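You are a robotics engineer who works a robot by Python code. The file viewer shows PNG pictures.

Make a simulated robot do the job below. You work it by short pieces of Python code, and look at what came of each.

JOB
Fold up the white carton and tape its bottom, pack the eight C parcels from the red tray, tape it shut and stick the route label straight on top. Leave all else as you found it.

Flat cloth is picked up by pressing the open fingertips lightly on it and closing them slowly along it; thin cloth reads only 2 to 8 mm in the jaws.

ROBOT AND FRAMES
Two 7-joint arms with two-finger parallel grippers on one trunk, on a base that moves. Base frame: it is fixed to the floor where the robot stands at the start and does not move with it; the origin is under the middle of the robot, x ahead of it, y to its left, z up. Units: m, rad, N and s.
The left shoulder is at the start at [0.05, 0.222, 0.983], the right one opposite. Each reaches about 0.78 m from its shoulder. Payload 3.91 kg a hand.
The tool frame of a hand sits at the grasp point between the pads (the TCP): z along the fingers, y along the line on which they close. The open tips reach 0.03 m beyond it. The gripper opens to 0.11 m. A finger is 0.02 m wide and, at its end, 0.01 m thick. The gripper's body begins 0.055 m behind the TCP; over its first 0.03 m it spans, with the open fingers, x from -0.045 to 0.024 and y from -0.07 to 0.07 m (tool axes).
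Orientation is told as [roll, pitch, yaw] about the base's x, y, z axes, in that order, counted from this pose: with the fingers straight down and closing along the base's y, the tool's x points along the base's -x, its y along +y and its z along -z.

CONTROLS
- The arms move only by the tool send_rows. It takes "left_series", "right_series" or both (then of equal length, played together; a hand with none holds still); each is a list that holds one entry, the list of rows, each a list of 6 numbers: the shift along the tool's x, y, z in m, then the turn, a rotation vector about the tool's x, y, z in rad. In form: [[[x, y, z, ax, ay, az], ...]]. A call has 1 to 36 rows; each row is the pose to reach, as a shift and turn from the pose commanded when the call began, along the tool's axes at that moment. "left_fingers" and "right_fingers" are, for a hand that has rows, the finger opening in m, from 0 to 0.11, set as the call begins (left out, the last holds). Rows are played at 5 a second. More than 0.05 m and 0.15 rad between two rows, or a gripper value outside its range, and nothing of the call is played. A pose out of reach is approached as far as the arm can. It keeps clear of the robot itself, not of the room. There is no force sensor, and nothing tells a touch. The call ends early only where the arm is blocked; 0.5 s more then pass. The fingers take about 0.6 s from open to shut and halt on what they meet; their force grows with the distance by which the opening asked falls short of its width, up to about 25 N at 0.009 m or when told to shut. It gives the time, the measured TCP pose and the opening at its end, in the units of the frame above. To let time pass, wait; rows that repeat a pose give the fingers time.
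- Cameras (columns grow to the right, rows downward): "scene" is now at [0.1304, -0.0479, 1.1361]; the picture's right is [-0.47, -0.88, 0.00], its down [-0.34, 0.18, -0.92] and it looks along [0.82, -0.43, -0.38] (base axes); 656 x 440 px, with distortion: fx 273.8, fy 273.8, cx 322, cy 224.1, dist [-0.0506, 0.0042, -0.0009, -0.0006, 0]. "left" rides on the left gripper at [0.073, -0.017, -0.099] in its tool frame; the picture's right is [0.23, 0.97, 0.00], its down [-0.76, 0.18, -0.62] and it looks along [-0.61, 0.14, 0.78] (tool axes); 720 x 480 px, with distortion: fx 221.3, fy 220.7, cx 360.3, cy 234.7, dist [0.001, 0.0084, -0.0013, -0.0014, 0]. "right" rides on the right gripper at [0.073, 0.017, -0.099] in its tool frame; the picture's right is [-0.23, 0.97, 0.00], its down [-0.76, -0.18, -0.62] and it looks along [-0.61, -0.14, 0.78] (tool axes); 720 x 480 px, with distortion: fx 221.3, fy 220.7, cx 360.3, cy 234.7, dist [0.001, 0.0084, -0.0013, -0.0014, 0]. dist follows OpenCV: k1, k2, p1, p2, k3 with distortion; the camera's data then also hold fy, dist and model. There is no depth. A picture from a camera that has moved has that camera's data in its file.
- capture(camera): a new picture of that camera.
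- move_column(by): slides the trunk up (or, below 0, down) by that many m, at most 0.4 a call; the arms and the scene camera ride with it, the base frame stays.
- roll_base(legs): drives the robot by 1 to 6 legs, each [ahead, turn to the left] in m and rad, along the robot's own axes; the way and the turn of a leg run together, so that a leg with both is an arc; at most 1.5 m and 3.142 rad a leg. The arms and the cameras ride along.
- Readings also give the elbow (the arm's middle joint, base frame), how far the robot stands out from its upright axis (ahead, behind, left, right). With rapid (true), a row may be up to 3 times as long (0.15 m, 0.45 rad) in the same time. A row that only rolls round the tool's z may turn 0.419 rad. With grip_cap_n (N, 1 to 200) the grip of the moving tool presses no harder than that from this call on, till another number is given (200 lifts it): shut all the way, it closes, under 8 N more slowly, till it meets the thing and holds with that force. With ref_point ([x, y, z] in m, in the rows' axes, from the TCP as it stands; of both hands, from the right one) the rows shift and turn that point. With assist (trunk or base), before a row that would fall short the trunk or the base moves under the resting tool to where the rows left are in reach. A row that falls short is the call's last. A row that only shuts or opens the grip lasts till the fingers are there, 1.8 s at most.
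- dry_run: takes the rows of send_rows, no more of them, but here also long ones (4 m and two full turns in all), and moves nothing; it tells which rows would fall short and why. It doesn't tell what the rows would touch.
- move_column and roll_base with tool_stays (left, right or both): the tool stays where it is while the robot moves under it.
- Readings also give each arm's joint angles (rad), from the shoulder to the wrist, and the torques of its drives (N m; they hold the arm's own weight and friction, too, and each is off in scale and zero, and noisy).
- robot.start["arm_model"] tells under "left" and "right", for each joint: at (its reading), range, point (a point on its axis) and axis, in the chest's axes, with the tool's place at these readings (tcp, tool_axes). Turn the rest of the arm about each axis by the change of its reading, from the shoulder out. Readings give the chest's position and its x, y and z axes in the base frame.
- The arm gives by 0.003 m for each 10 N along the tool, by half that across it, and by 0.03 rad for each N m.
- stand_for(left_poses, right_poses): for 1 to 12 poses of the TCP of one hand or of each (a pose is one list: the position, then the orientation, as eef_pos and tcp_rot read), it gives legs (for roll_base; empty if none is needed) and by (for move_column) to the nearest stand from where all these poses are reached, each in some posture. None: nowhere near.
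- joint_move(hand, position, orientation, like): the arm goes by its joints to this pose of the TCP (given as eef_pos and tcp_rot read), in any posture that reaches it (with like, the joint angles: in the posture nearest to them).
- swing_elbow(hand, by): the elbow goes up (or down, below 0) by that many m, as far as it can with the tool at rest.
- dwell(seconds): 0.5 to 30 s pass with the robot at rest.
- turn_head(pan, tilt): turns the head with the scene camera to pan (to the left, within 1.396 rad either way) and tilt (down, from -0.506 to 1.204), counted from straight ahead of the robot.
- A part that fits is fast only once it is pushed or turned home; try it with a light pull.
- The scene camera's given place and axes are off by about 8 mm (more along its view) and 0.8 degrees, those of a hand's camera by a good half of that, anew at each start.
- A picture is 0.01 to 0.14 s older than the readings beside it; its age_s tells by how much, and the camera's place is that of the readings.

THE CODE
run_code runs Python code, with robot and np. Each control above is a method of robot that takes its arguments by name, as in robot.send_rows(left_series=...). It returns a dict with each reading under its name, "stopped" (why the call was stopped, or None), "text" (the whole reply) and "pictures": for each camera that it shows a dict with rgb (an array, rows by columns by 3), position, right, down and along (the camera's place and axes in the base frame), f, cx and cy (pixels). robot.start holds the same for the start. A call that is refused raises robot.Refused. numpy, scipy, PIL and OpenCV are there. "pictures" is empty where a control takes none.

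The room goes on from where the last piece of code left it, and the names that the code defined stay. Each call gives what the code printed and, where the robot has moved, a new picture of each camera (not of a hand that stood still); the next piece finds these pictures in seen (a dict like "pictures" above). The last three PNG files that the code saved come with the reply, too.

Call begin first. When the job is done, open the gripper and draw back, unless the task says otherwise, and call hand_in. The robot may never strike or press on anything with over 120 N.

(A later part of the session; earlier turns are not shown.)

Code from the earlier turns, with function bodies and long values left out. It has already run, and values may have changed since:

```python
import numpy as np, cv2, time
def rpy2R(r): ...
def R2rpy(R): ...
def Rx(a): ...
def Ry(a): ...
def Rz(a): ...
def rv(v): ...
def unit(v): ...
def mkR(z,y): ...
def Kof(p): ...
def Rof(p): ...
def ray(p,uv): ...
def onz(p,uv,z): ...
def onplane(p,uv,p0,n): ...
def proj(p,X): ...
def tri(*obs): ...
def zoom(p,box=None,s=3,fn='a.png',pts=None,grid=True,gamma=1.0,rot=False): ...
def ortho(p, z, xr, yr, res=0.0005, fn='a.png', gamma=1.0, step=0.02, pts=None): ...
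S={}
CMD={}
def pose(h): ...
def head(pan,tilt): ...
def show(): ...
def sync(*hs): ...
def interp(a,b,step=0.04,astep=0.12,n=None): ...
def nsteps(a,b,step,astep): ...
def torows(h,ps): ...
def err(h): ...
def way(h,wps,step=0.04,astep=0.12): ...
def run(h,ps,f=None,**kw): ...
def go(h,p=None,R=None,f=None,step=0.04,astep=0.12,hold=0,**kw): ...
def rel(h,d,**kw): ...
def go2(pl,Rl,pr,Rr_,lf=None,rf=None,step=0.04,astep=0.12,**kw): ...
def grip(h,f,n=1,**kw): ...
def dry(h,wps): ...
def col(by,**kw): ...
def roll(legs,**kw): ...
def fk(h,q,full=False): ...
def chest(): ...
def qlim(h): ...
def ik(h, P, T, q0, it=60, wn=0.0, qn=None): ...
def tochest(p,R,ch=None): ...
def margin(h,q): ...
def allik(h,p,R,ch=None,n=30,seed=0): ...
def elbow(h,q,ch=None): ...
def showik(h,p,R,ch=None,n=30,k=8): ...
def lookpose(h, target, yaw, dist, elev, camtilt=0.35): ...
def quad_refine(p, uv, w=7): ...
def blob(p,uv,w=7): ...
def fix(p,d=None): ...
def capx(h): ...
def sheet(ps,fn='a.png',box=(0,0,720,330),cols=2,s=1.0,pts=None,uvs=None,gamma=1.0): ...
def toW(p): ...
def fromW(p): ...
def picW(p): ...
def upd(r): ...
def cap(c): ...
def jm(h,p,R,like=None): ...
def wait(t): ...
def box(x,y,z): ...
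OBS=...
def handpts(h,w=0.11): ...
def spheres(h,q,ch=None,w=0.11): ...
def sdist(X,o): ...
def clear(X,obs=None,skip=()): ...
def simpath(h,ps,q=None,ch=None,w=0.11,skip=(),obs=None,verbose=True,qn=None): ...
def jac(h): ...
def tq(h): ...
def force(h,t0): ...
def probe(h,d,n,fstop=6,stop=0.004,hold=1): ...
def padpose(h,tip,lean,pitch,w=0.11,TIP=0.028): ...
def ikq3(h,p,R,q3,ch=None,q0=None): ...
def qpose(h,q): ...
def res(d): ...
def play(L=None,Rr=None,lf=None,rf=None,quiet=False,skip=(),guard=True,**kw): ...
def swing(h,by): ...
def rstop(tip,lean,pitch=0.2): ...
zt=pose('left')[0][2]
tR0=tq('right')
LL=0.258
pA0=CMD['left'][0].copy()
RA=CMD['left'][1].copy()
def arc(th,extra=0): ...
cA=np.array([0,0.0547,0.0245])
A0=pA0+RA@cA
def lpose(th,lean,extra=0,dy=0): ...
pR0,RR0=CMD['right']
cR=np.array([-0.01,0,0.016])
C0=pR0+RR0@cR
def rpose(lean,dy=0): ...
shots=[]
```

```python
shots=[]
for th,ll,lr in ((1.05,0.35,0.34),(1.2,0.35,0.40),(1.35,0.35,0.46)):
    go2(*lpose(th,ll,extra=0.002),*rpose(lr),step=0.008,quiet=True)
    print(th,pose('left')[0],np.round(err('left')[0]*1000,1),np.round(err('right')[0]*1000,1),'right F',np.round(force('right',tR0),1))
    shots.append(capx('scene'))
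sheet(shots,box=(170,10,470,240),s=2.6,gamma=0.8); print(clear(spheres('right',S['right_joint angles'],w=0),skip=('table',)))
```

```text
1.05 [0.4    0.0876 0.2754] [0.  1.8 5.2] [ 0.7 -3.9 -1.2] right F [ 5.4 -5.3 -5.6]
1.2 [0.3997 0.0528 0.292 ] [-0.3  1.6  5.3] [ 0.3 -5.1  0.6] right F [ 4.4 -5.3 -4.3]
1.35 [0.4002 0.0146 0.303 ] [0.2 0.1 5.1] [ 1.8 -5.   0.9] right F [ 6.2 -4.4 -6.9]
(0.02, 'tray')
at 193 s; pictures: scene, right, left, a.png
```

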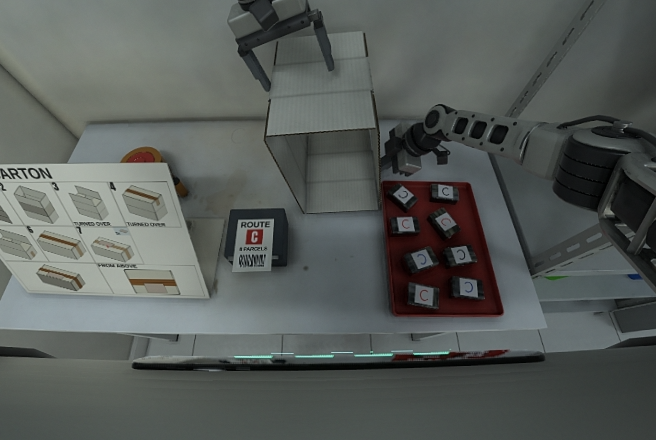

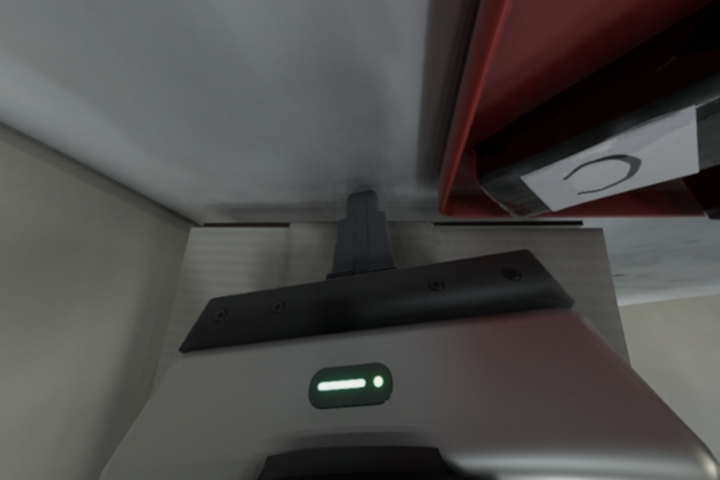

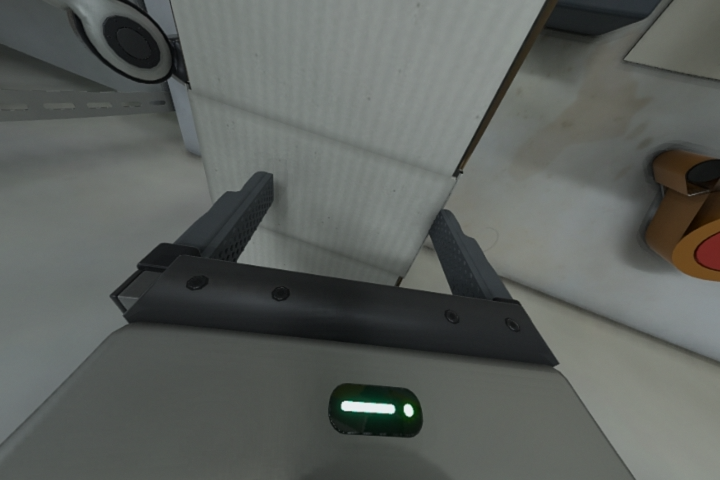

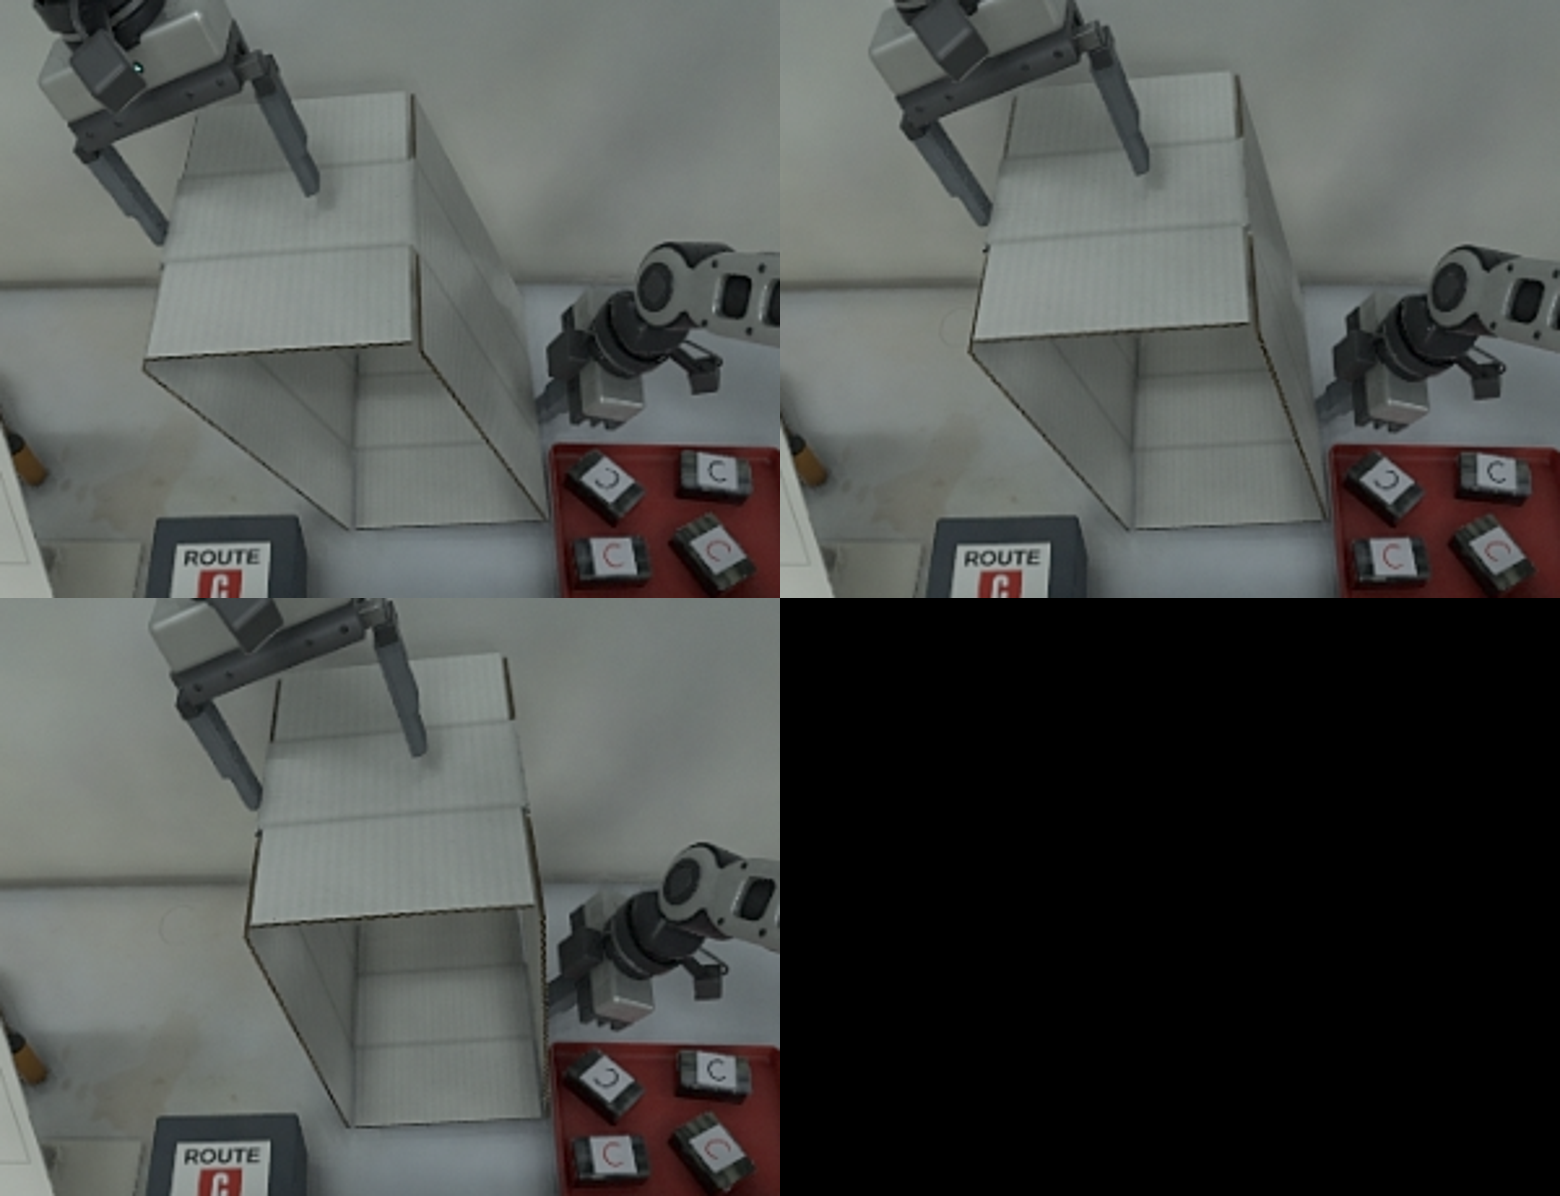

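```python
shots=[]
for th,ll,lr in ((1.47,0.35,0.50),(1.57,0.35,0.53)):
    go2(*lpose(th,ll,extra=0.001),*rpose(lr),step=0.008,quiet=True)
    print(th,pose('left')[0],np.round(err('left')[0]*1000,1),np.round(err('right')[0]*1000,1),'right F',np.round(force('right',tR0),1))
    shots.append(capx('scene'))
t1=tq('right'); tl=tq('left')
for k in range(3):
    rel('right',[0,-0.004,0],step=0.004,hold=1); print(np.round(force('right',t1),1),np.round(force('left',tl),1))
shots.append(capx('scene'))
sheet(shots,box=(170,10,470,240),s=2.6,gamma=0.8)
```

```text
1.47 [ 0.3993 -0.0173  0.3077] [-0.7 -1.6  3.9] [ 1.6 -3.8  0.1] right F [ 8.1 -1.9 -7.1]
1.57 [ 0.3994 -0.0428  0.3087] [-0.6 -1.4  3.6] [ 0.1 -3.1  0.6] right F [ 8.3 -1.1 -8.1]
right at [ 0.4014 -0.1952  0.0305] rpy [-0.237 -0.513  1.687] err mm [ 0.5 -1.5 -0.8] rot [-0.005 -0.006 -0.003] w 0.0
  near: right (0.014, 'tray')
[-0.2  1.9  1. ] [ 2.1 -2.1 -0.9]
right at [ 0.4016 -0.1994  0.0315] rpy [-0.239 -0.513  1.689] err mm [ 0.7 -1.7  0.2] rot [-0.004 -0.008 -0.002] w 0.0
  near: right (0.015, 'tray')
[-0.2  3.   2.1] [ 1.4 -1.8  0.1]
right at [ 0.4019 -0.2025  0.0319] rpy [-0.238 -0.517  1.689] err mm [ 1.  -0.8  0.6] rot [-0.001 -0.006 -0.001] w 0.0
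  near: right (0.015, 'tray')
[-0.6  3.1  3. ] [ 1.4 -1.6 -0.2]
at 197 s; pictures: scene, right, left, a.png
```

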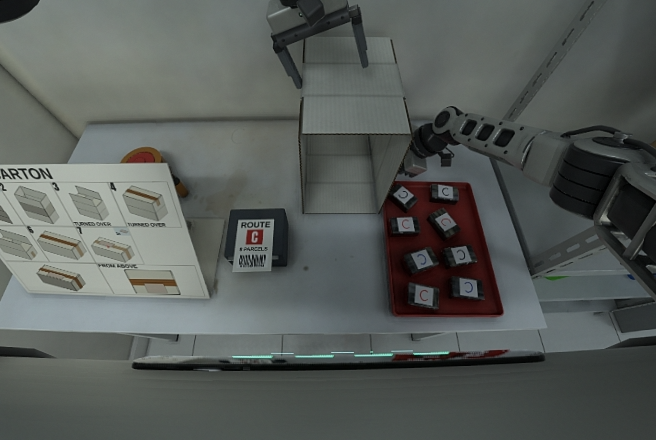

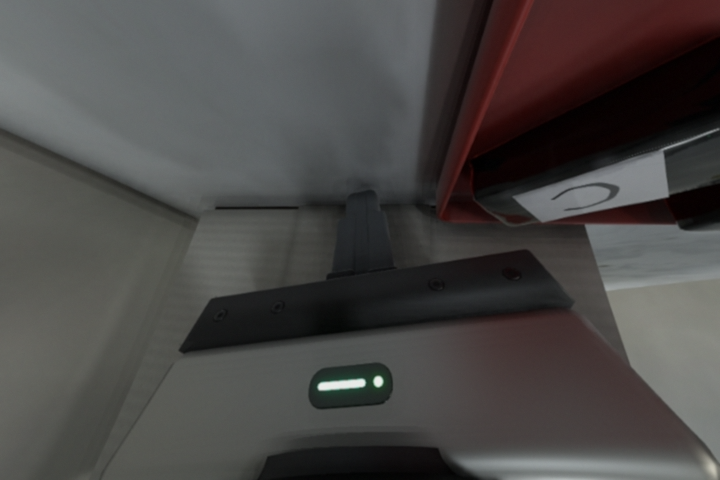

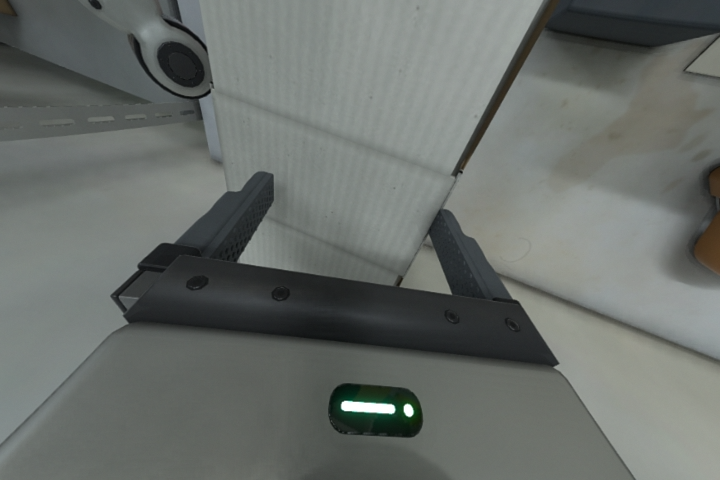

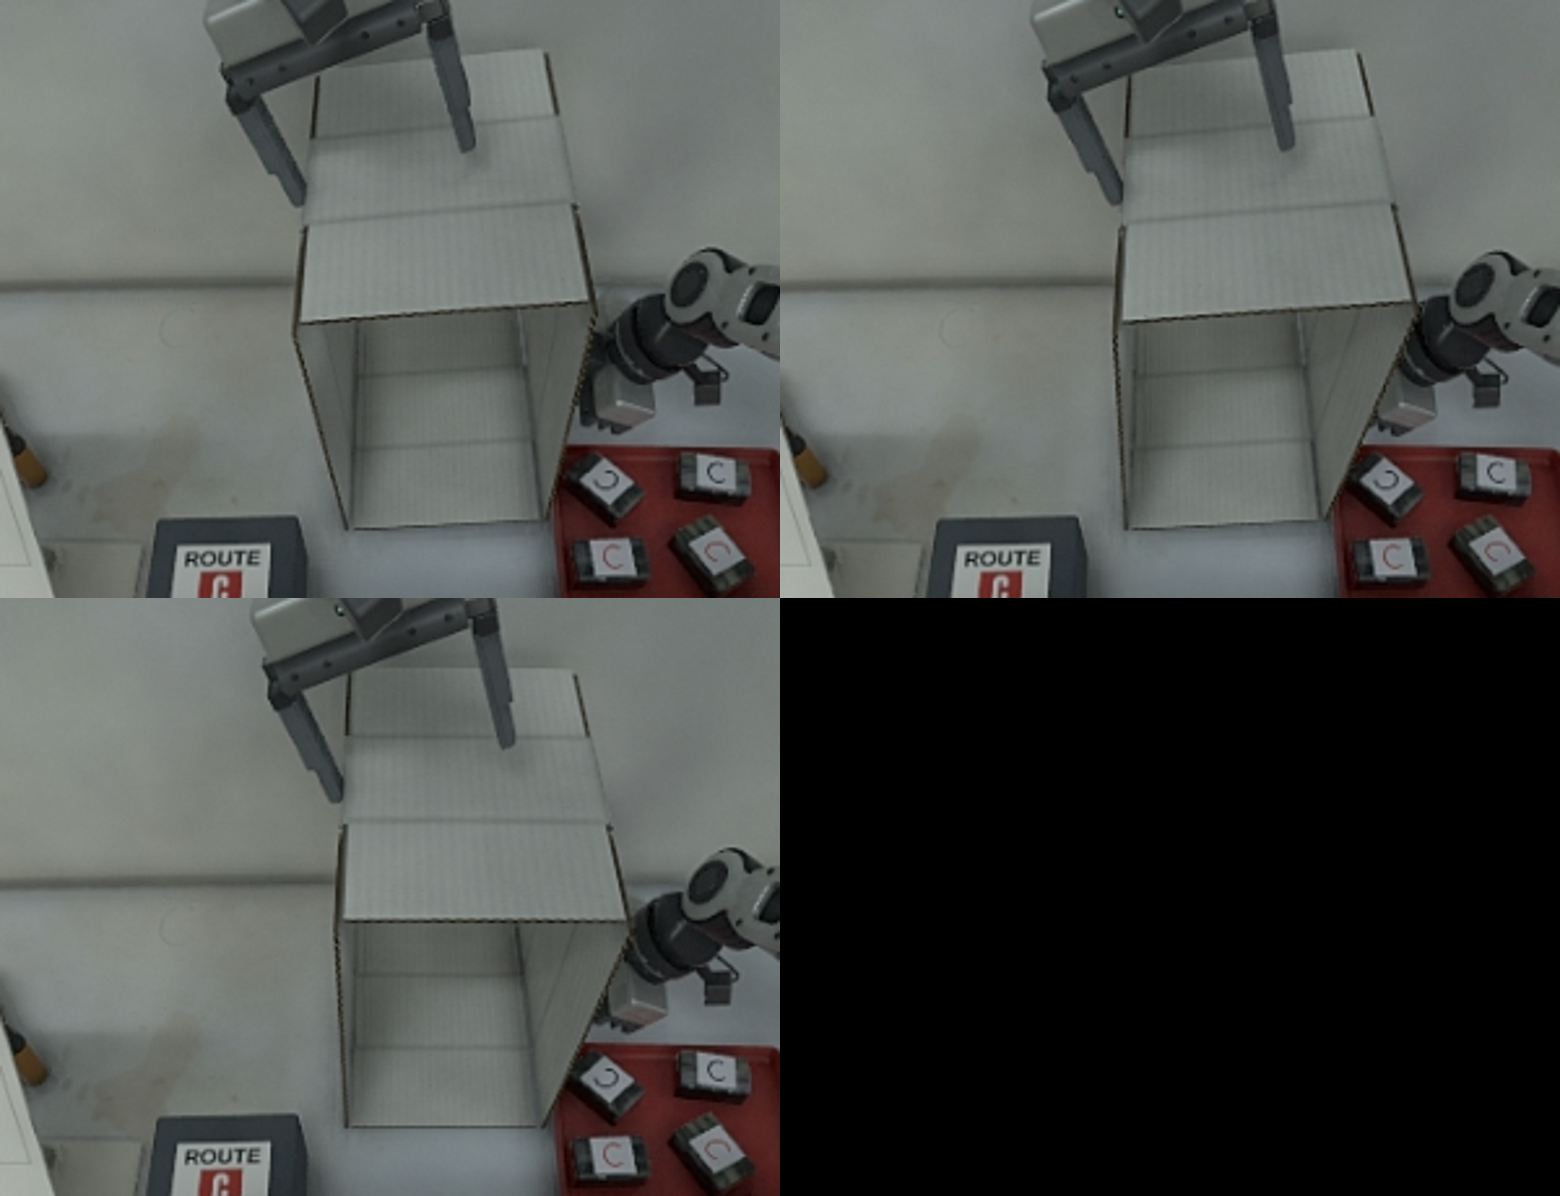

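```python
p,R=CMD['right']
go('right',p+np.array([0,-0.03,0.06]),R,step=0.02)
RH=rpy2R([0,-np.pi/2,0])
wp=[([0.33,-0.26,0.16],rpy2R([0,-0.2,1.2])),([0.22,-0.24,0.17],rpy2R([0,-0.5,0.4])),([0.20,-0.18,0.17],rpy2R([0,-1.1,0])),([0.21,-0.175,0.16],RH),([0.31,-0.175,0.16],RH)]
OBS['carton']=box((0.27,0.56),(-0.178,0.01),(0,0.26))
qs,_,_,_=simpath('right',way('right',wp[:-1]),w=0.05,skip=('table',))
for q in qs[::3]: print(np.round(q,2),np.round(elbow('right',q),2),clear(spheres('right',q,w=0.05),skip=('table',)))
print(dry('right',wp))
showik('right',*wp[-1]); showik('left',[0.31,0.006,0.16],RH);
```

```text
right at [ 0.4018 -0.2341  0.0911] rpy [-0.238 -0.517  1.687] err mm [ 0.9 -2.4 -0.2] rot [-0.001 -0.006 -0.003] w 0.0
right n 23 ikerr 0.000 margin 0.17 clear (-0.005, 'shelf', 7) q [ 0.77  0.64 -2.05  1.94 -0.99 -1.74  2.04]
[ 1.23  0.67 -1.75  1.12  1.94 -0.78 -1.32] [ 0.12 -0.43  0.4 ] (0.031, 'tray')
[ 1.47  0.77 -1.96  1.45  1.71 -0.87 -0.68] [ 0.11 -0.45  0.46] (0.019, 'shelf')
[ 1.56  0.89 -2.04  1.73  1.5  -0.82 -0.15] [ 0.09 -0.48  0.48] (-0.003, 'shelf')
[ 1.54  1.02 -2.07  2.01  1.09 -0.76  0.48] [ 0.06 -0.5   0.48] (0.003, 'shelf')
[ 1.4   1.12 -2.01  2.24  0.64 -0.88  1.09] [ 0.03 -0.52  0.46] (0.027, 'shelf')
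[ 1.13  1.01 -1.95  2.34 -0.02 -1.18  1.62] [ 0.04 -0.5   0.41] (0.019, 'shelf')
[ 0.9   0.78 -1.95  2.27 -0.46 -1.59  1.86] [ 0.06 -0.45  0.34] (0.033, 'shelf')
[ 0.8   0.68 -2.04  2.04 -0.88 -1.7   2.  ] [ 0.06 -0.43  0.31] (0.032, 'tray')
every row is in reach
[ 0.17  0.54 -0.99  1.73  1.88  0.95 -1.34] m 0.78 elb [-0.05 -0.39  0.23]
[ 0.83  0.62 -1.86  1.73 -0.88 -1.45  2.09] m 0.55 elb [ 0.07 -0.41  0.31]
[-0.18  0.13 -0.39  1.73 -1.64 -0.41  1.7 ] m 0.53 elb [-0.14 -0.29  0.19]
[ 1.05  0.53 -2.17  1.73 -0.71 -1.61  2.24] m 0.40 elb [ 0.12 -0.39  0.35]
[-0.24 -0.09 -0.19  1.73  1.11  0.18 -1.24] m 0.31 elb [-0.16 -0.23  0.2 ]
[-0.24 -0.1  -0.18  1.73 -2.07 -0.18  1.93] m 0.30 elb [-0.16 -0.22  0.2 ]
[-0.26 -0.2  -0.09  1.73 -2.75 -0.1   2.53] m 0.11 elb [-0.16 -0.2   0.2 ]
[ 1.28  0.33 -2.52  1.73 -0.44 -1.77  2.49] m 0.05 elb [ 0.16 -0.34  0.39]
[ 0.17  0.22 -0.99  1.58  1.78  0.96 -1.47] m 0.62 elb [-0.05  0.24  0.2 ]
[ 0.94  0.28 -2.01  1.58 -0.68 -1.62  2.08] m 0.39 elb [0.12 0.25 0.31]
[-0.12 -0.11 -0.5   1.58  1.32  0.5  -1.46] m 0.29 elb [-0.13  0.15  0.19]
[-0.16 -0.18 -0.43  1.58 -1.95 -0.42  1.74] m 0.22 elb [-0.14  0.13  0.2 ]
[-0.21 -0.3  -0.31  1.58 -2.25 -0.31  1.92] m 0.10 elb [-0.15  0.09  0.21]
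[-0.21 -0.3  -0.3   1.58  0.88  0.31 -1.21] m 0.10 elb [-0.15  0.09  0.21]
[ 1.3  -0.03 -2.55  1.58 -0.13 -1.82  2.53] m 0.01 elb [0.17 0.17 0.39]
at 199 s; pictures: scene, right
```

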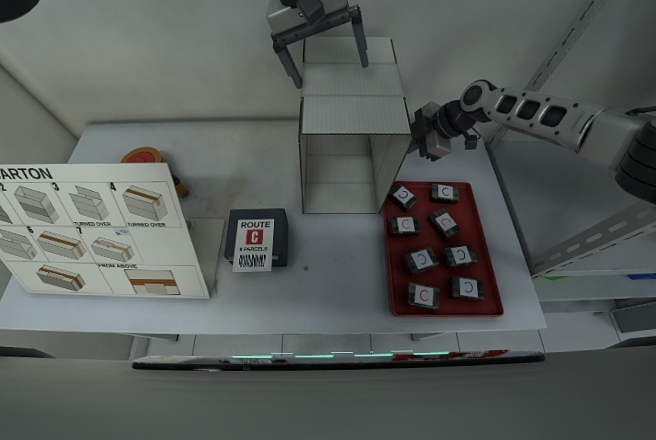

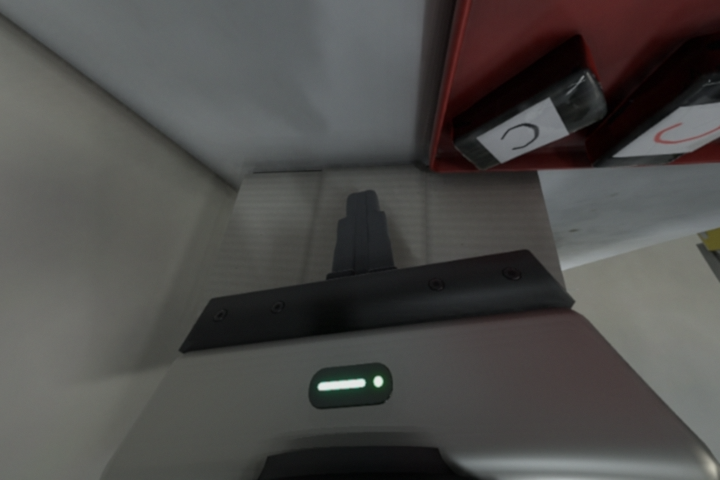

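```python
cands=[[([0.36,-0.24,0.12],rpy2R([0,-0.1,1.4])),([0.26,-0.23,0.12],rpy2R([0,0,1.4])),([0.19,-0.17,0.12],rpy2R([0,0,1.2])),([0.17,-0.12,0.13],rpy2R([0,-0.3,0.0])),([0.21,-0.13,0.15],rpy2R([0,-1.1,0])),([0.21,-0.175,0.16],RH)],
[([0.36,-0.25,0.12],rpy2R([-0.2,-0.1,1.4])),([0.26,-0.24,0.12],Rx(-0.25)@rpy2R([0,0,1.4])),([0.19,-0.17,0.12],Rx(-0.15)@rpy2R([0,0,1.2])),([0.17,-0.12,0.13],rpy2R([0,-0.3,0.0])),([0.21,-0.13,0.15],rpy2R([0,-1.1,0])),([0.21,-0.175,0.16],RH)]]
for wp in cands:
    qs,_,_,_=simpath('right',way('right',wp),w=0.0,skip=('table',))
    for q in qs[::3]: print(np.round(q,2),np.round(elbow('right',q),2),clear(spheres('right',q,w=0.0),skip=('table',)))
show()
```

```text
right n 33 ikerr 0.000 margin 0.01 clear (-0.017, 'carton', 9) q [ 1.07  0.43 -2.45  1.94 -0.7  -2.    2.28]
[ 1.22  0.62 -1.74  1.05  1.95 -0.8  -1.37] [ 0.13 -0.41  0.4 ] (0.035, 'carton')
[ 1.4   0.59 -1.96  1.21  1.74 -0.92 -0.88] [ 0.14 -0.41  0.44] (0.02, 'carton')
[ 1.52  0.66 -2.11  1.58  1.53 -0.97 -0.46] [ 0.14 -0.42  0.47] (0.006, 'carton')
[ 1.53  0.63 -2.16  1.89  1.32 -1.    0.07] [ 0.14 -0.42  0.47] (-0.017, 'carton')
[ 1.49  0.6  -2.13  2.    1.17 -1.03  0.56] [ 0.14 -0.41  0.46] (0.008, 'carton')
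[ 1.43  0.61 -2.08  2.06  1.   -1.08  1.  ] [ 0.14 -0.41  0.44] (0.025, 'carton')
[ 1.35  0.58 -2.02  2.11  0.85 -1.19  1.42] [ 0.14 -0.41  0.43] (0.048, 'carton')
[ 1.27  0.53 -1.96  2.14  0.74 -1.34  1.81] [ 0.14 -0.39  0.4 ] (0.075, 'carton')
[ 1.23  0.51 -2.06  2.2   0.3  -1.5   2.  ] [ 0.14 -0.39  0.39] (0.059, 'carton')
[ 1.17  0.46 -2.19  2.16 -0.1  -1.68  2.11] [ 0.14 -0.37  0.37] (0.037, 'carton')
[ 1.11  0.44 -2.36  2.06 -0.49 -1.86  2.22] [ 0.13 -0.37  0.36] (0.03, 'carton')
right n 34 ikerr 0.000 margin 0.00 clear (-0.022, 'carton', 10) q [ 1.09  0.42 -2.47  1.94 -0.68 -2.01  2.29]
[ 1.22  0.64 -1.76  1.09  1.92 -0.74 -1.35] [ 0.12 -0.42  0.4 ] (0.037, 'carton')
[ 1.44  0.66 -2.04  1.37  1.53 -0.75 -0.67] [ 0.13 -0.43  0.45] (0.025, 'carton')
[ 1.55  0.61 -2.16  1.58  1.37 -0.99 -0.31] [ 0.14 -0.41  0.47] (0.006, 'carton')
[ 1.56  0.53 -2.2   1.77  1.35 -1.16 -0.01] [ 0.15 -0.39  0.48] (-0.02, 'carton')
[ 1.52  0.5  -2.16  1.94  1.25 -1.15  0.46] [ 0.16 -0.38  0.46] (0.003, 'carton')
[ 1.47  0.53 -2.11  2.01  1.12 -1.14  0.87] [ 0.15 -0.39  0.45] (0.017, 'carton')
[ 1.41  0.55 -2.06  2.07  0.96 -1.18  1.29] [ 0.15 -0.4   0.44] (0.038, 'carton')
[ 1.33  0.53 -2.    2.12  0.8  -1.28  1.7 ] [ 0.15 -0.39  0.42] (0.065, 'carton')
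[ 1.27  0.51 -2.05  2.19  0.45 -1.43  1.97] [ 0.14 -0.39  0.4 ] (0.067, 'carton')
[ 1.22  0.46 -2.18  2.18  0.04 -1.62  2.11] [ 0.14 -0.38  0.38] (0.044, 'carton')
[ 1.16  0.42 -2.32  2.09 -0.34 -1.81  2.21] [ 0.14 -0.37  0.37] (0.03, 'carton')
[ 1.09  0.42 -2.47  1.94 -0.68 -2.01  2.29] [ 0.13 -0.37  0.35] (0.018, 'tray')
left [ 0.3993 -0.0428  0.309 ] [-0.343 -0.001 -0.003] w 0.1091 q [1.768, 0.12, -1.998, 0.974, 2.238, -1.133, 0.679] elb [0.1821 0.2046 0.5431]
right [ 0.4018 -0.2341  0.0911] [-0.238 -0.517  1.687] w 0.0 q [1.141, 0.604, -1.644, 0.955, 2.039, -0.801, -1.58] elb [ 0.1217 -0.4096  0.3827]
base [-0.1635 -0.0386  0.003 ] chest [-0.1607 -0.0353  0.4895] travel [-0.483, 0.0] t 198.8
at 199 s; pictures: none, as the robot has not moved
```

```python
wp=[([0.38,-0.243,0.12],rpy2R([0,-0.1,1.57])),([0.30,-0.243,0.12],rpy2R([0,0,1.57])),([0.17,-0.24,0.12],rpy2R([0,0,1.57])),([0.16,-0.14,0.12],rpy2R([0,0,1.3])),([0.16,-0.12,0.13],rpy2R([0,-0.3,0.0]))]
qs,_,_,w_=simpath('right',way('right',wp),w=0.0,skip=('table',))
for q in qs[::3]: print(np.round(q,2),np.round(elbow('right',q),2),clear(spheres('right',q,w=0.0),skip=('table',)))
if w_[0]>0.008:
    for t in wp: go('right',*t,step=0.03)
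    swing('right',-0.1)
    simpath('right',way('right',[([0.21,-0.15,0.15],rpy2R([0,-1.1,0])),([0.21,-0.175,0.16],RH)]),w=0.05,skip=('table',))
```

```text
right n 25 ikerr 0.000 margin 0.33 clear (0.003, 'shelf', 9) q [ 1.19  0.56 -1.89  2.16  0.69 -1.41  1.79]
[ 1.23  0.6  -1.75  1.02  1.94 -0.83 -1.4 ] [ 0.13 -0.41  0.4 ] (0.037, 'carton')
[ 1.41  0.51 -1.95  1.08  1.76 -1.04 -1.04] [ 0.15 -0.39  0.44] (0.025, 'carton')
[ 1.54  0.71 -2.14  1.69  1.46 -0.99 -0.54] [ 0.13 -0.44  0.47] (0.017, 'carton')
[ 1.55  0.84 -2.24  2.07  1.19 -0.99 -0.22] [ 0.1  -0.47  0.47] (0.003, 'shelf')
[ 1.45  0.54 -2.1   2.02  1.18 -1.1   0.31] [ 0.15 -0.39  0.45] (0.032, 'carton')
[ 1.4   0.57 -2.05  2.07  1.06 -1.12  0.69] [ 0.14 -0.4   0.44] (0.036, 'carton')
[ 1.34  0.59 -2.    2.12  0.92 -1.18  1.07] [ 0.14 -0.41  0.42] (0.047, 'carton')
[ 1.26  0.58 -1.95  2.15  0.8  -1.28  1.44] [ 0.13 -0.41  0.4 ] (0.064, 'carton')
[ 1.19  0.56 -1.89  2.16  0.69 -1.41  1.79] [ 0.13 -0.4   0.39] (0.072, 'shelf')
at 199 s; pictures: none, as the robot has not moved
```

```python
wp=[([0.38,-0.243,0.11],rpy2R([0,-0.1,1.57])),([0.30,-0.243,0.10],rpy2R([0,0,1.57])),([0.18,-0.24,0.10],rpy2R([0,0,1.57])),([0.16,-0.14,0.11],rpy2R([0,0,1.3])),([0.16,-0.12,0.13],rpy2R([0,-0.3,0.0]))]
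for q3 in(-1.4,-1.1,-0.8,-2.2):
    q0,e=ikq3('right',*CMD['right'],q3); print(q3,np.round(q0,2),np.round(elbow('right',q0),2))
    qs,_,_,w_=simpath('right',way('right',wp),q=q0,w=0.0,skip=('table',))
    print(min(clear(spheres('right',q,w=0),obs={'s':OBS['shelf']})[0] for q in qs))
```

```text
-1.4 [ 1.05  0.6  -1.43  0.95  1.86 -0.88 -1.54] [ 0.11 -0.41  0.36]
right n 26 ikerr 0.000 margin 0.35 clear (0.003, 'shelf', 10) q [ 0.94  0.6  -1.64  2.16  0.61 -1.54  1.62]
0.003
-1.1 [ 0.93  0.57 -1.17  0.95  1.65 -0.99 -1.51] [ 0.1  -0.4   0.34]
right n 26 ikerr 0.000 margin 0.34 clear (0.016, 'carton', 8) q [ 0.66  0.58 -1.35  2.16  0.48 -1.66  1.41]
0.016
-0.8 [ 0.82  0.52 -0.9   0.95  1.44 -1.1  -1.52] [ 0.09 -0.39  0.32]
right n 26 ikerr 0.000 margin 0.24 clear (0.016, 'carton', 8) q [ 0.39  0.49 -1.06  2.16  0.31 -1.76  1.16]
0.037
-2.2 [ 1.33  0.55 -2.07  0.95  2.47 -0.68 -1.73] [ 0.14 -0.4   0.42]
right n 26 ikerr 0.000 margin 0.00 clear (0.016, 'carton', 8) q [ 1.39  0.47 -2.1   2.16  0.76 -1.27  1.94]
0.052
at 199 s; pictures: none, as the robot has not moved
```

```python
swing('right',-0.065)
for t in wp: go('right',*t,step=0.03)
show()
wp2=[([0.20,-0.15,0.15],rpy2R([0,-1.1,0])),([0.21,-0.175,0.16],RH)]
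simpath('right',way('right',wp2),w=0.05,skip=('table',))
run('right',way('right',wp2),f=0.05); wait(0.5); show()
f1=capx('right'); fs=capx('scene'); zoom(fs,(270,20,440,230),6,'a.png')
```

```text
right q [0.845, 0.536, -0.963, 0.956, 1.485, -1.066, -1.515] elb [ 0.0939 -0.3943  0.3212] (0.01, 'tray')
right at [ 0.3806 -0.2453  0.1111] rpy [-0.003 -0.103  1.566] err mm [ 0.6 -2.3  1.1] rot [ 0.003 -0.003 -0.004] w 0.0
right at [ 0.2995 -0.2447  0.1016] rpy [-0.003  0.     1.57 ] err mm [-0.5 -1.7  1.6] rot [-0.    -0.003  0.   ] w 0.0
right at [ 0.1813 -0.2422  0.0985] rpy [0.001 0.001 1.569] err mm [ 1.3 -2.2 -1.5] rot [-0.001  0.001 -0.001] w 0.0
right at [ 0.1595 -0.141   0.1114] rpy [-0.005  0.003  1.3  ] err mm [-0.5 -1.   1.4] rot [-0.004 -0.004  0.   ] w 0.0
right at [ 0.1606 -0.1213  0.1308] rpy [ 0.003 -0.3   -0.004] err mm [ 0.6 -1.3  0.8] rot [ 0.003 -0.    -0.003] w 0.0
left [ 0.3993 -0.0427  0.309 ] [-0.343 -0.001 -0.003] w 0.1091 q [1.77, 0.12, -1.997, 0.974, 2.238, -1.134, 0.679] elb [0.1821 0.2046 0.5431]
right [ 0.1606 -0.1213  0.1308] [ 0.003 -0.3   -0.004] w 0.0 q [0.429, 0.508, -1.1, 2.166, 0.346, -1.751, 1.206] elb [ 0.0101 -0.3865  0.247 ]
base [-0.1635 -0.0386  0.003 ] chest [-0.1609 -0.0366  0.4893] travel [-0.483, 0.0] t 208.2
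right n 11 ikerr 0.000 margin 0.28 clear (0.018, 'tray', 10) q [ 0.26  0.71 -1.43  1.94 -1.27 -1.36  1.87]
right at [ 0.2114 -0.1758  0.16  ] rpy [ 2.689 -1.567 -2.689] err mm [ 1.4 -0.8  0. ] rot [ 0.002 -0.003 -0.   ] w 0.0503
  near: right (0.018, 'tray')
left [ 0.3993 -0.0428  0.309 ] [-0.343 -0.001 -0.003] w 0.1091 q [1.77, 0.12, -1.997, 0.974, 2.238, -1.133, 0.679] elb [0.1821 0.2046 0.5431]
right [ 0.2113 -0.1757  0.1599] [ 2.492 -1.567 -2.496] w 0.0503 q [0.272, 0.717, -1.445, 1.941, -1.265, -1.372, 1.876] elb [-0.0437 -0.4344  0.2637]
base [-0.1635 -0.0386  0.003 ] chest [-0.1615 -0.0354  0.4896] travel [-0.483, 0.0] t 211.2
at 211 s; pictures: scene, right, a.png
```

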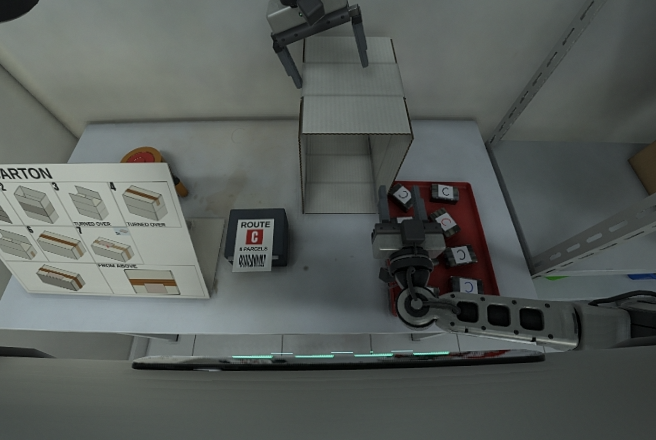

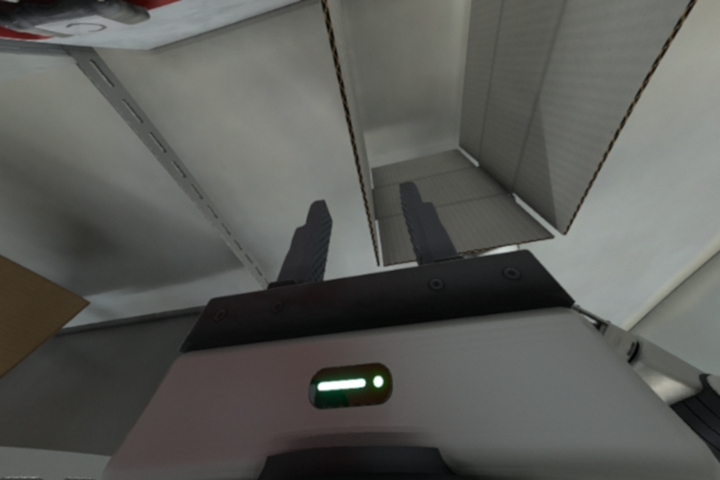

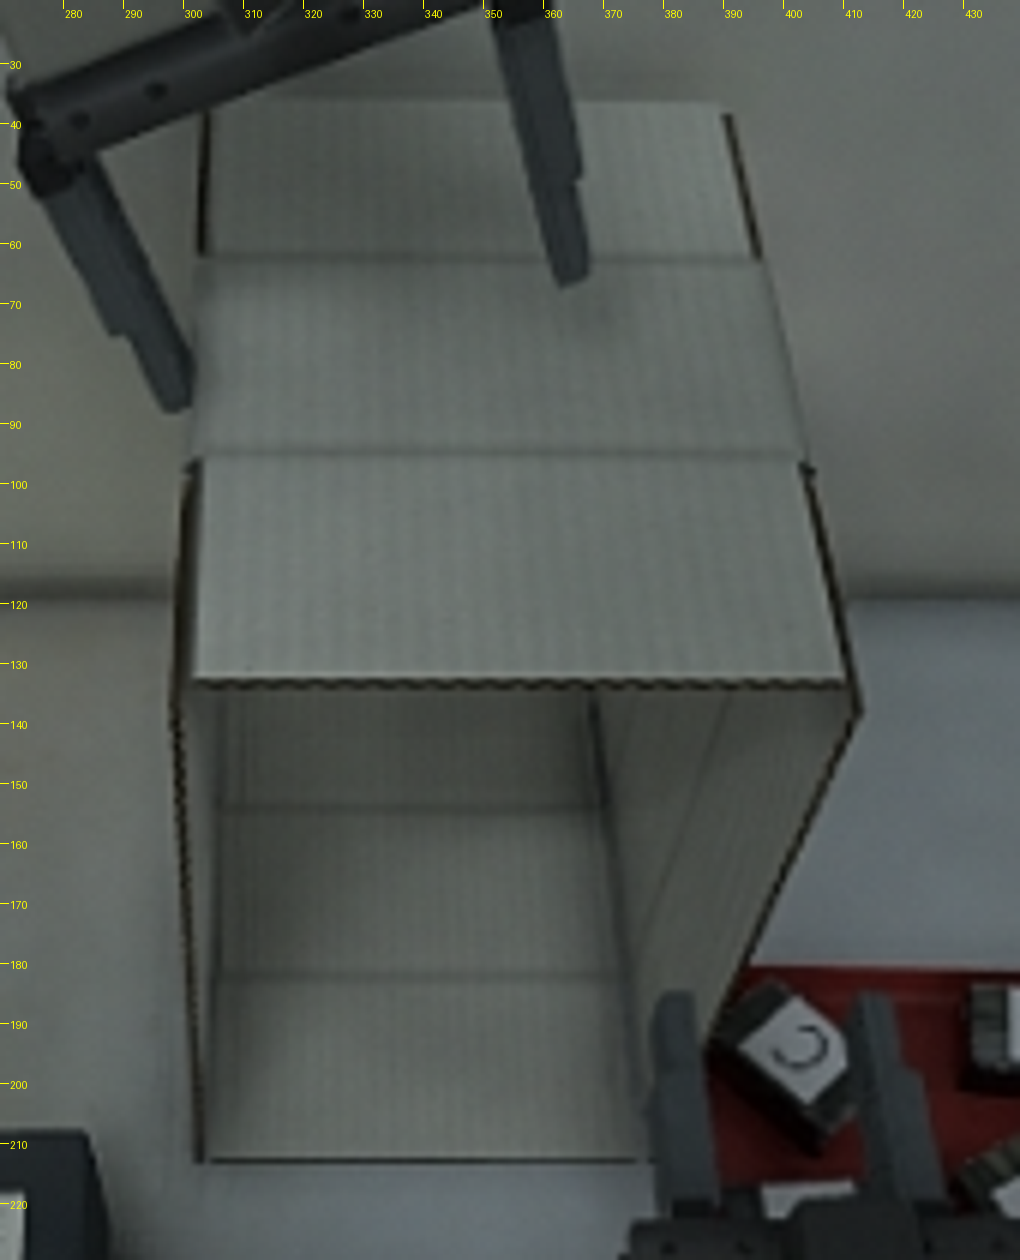

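```python
print('R flap top front',tri((fs,(412.3,138.5)),(f1,(378.5,266))))
print('L flap top front',tri((fs,(298.7,137)),(f1,(564,234))))
print('bottom front',onz(fs,[(302.7,213),(377,213)],0.002))
print('R edge',onplane(f1,[(323,0),(350,130),(378.5,266)],[0.27,0,0],[1,0,0]))
print('L edge',onplane(f1,[(694,0),(620,130),(564,234)],[0.27,0,0],[1,0,0]))
```

```text
R flap top front (array([ 0.2699, -0.1804,  0.2578]), [0.0006, 0.0006])
L flap top front (array([0.274 , 0.0031, 0.258 ]), [0.0002, 0.0002])
bottom front [[ 0.2764  0.0127  0.002 ]
 [ 0.2745 -0.1695  0.002 ]]
R edge [[ 0.27   -0.1728  0.0571]
 [ 0.27   -0.1751  0.1192]
 [ 0.27   -0.1797  0.2576]]
L edge [[ 0.27    0.0055  0.1034]
 [ 0.27    0.0039  0.1619]
 [ 0.27   -0.001   0.2538]]
at 211 s; pictures: none, as the robot has not moved
```

```python
del OBS['carton']
Rg=Rx(0.035)@RH
go('right',[0.24,-0.1765,0.16],Rg,step=0.02)
go('right',[0.313,-0.1765,0.16],Rg,step=0.02,hold=1)
t0=tq('right')
grip('right',0.0,n=5); print(np.round(force('right',t0),1))
zoom(capx('scene'),(270,20,440,230),5,'a.png')
```

```text
right at [ 0.2396 -0.1785  0.1604] rpy [ 1.727 -1.536 -1.729] err mm [-0.4 -2.   0.4] rot [-0.001 -0.005 -0.002] w 0.0503
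  near: right (0.019, 'tray')
right at [ 0.3126 -0.1783  0.1617] rpy [ 1.729 -1.534 -1.734] err mm [-0.4 -1.8  1.7] rot [ 0.001 -0.006 -0.005] w 0.0503
  near: right (0.019, 'tray')
right at [ 0.3121 -0.1784  0.1613] rpy [ 1.507 -1.534 -1.513] err mm [-0.9 -1.9  1.3] rot [ 0.002  0.002 -0.006] w 0.0032
  near: right (0.019, 'tray')
[-2.  -2.5 -0.7]
at 215 s; pictures: scene, right, a.png
```

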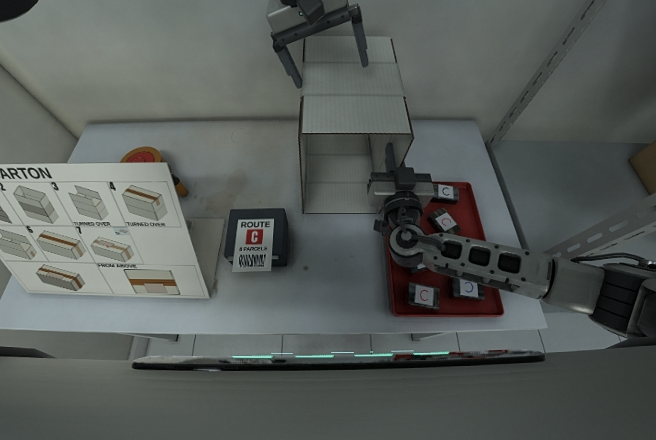

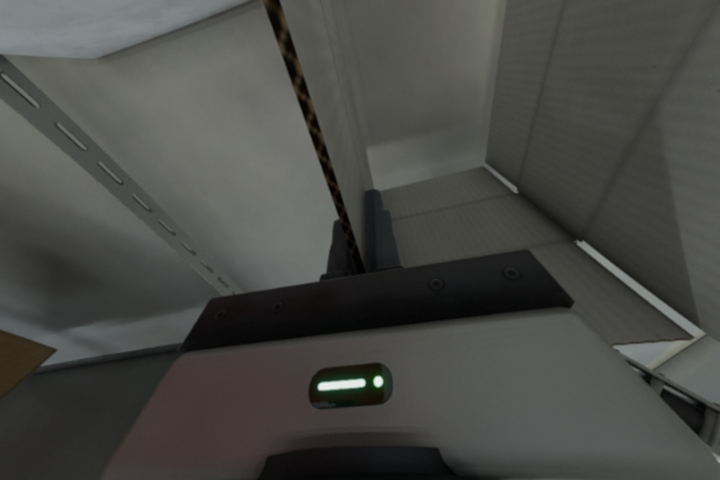

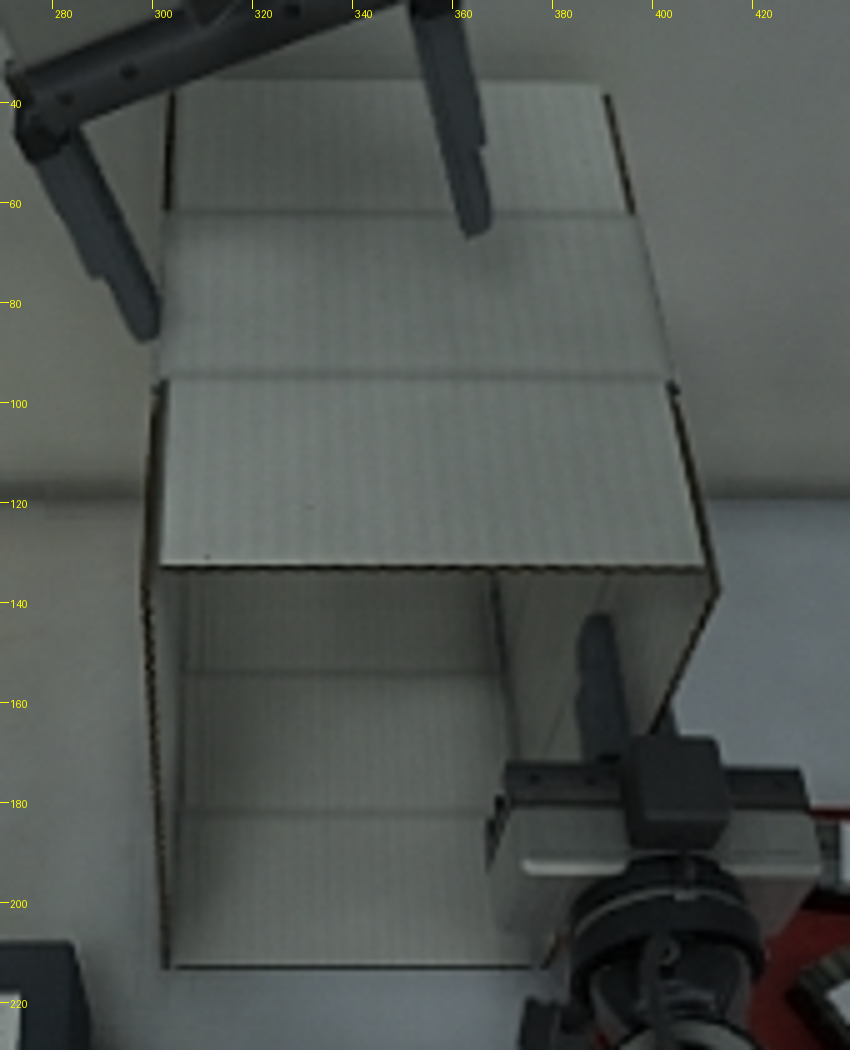

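```python
shots=[]
rel('left',[0,0,0.003],hold=1); shots.append(capx('scene'))
for k in range(3):
    rel('left',[0,0.01,0],step=0.005,hold=2); shots.append(capx('scene'))
sheet(shots,box=(230,10,470,240),s=3,gamma=0.8)
```

```text
left at [ 0.3997 -0.0416  0.3101] rpy [-0.344  0.    -0.002] err mm [-0.3 -0.2  2. ] rot [ 0.006 -0.    -0.002] w 0.1094
left at [ 0.3989 -0.0315  0.308 ] rpy [-0.351  0.002  0.001] err mm [-1.1 -0.1 -0.1] rot [-0.001  0.002  0.001] w 0.1095
left at [ 0.4001 -0.0221  0.3083] rpy [-0.353  0.002  0.001] err mm [ 0.1 -0.7  0.2] rot [-0.003  0.002  0.001] w 0.1095
left at [ 0.3993 -0.0125  0.3074] rpy [-0.351  0.002  0.001] err mm [-0.7 -1.1 -0.7] rot [-0.001  0.002  0.001] w 0.1095
at 218 s; pictures: scene, left, a.png
```

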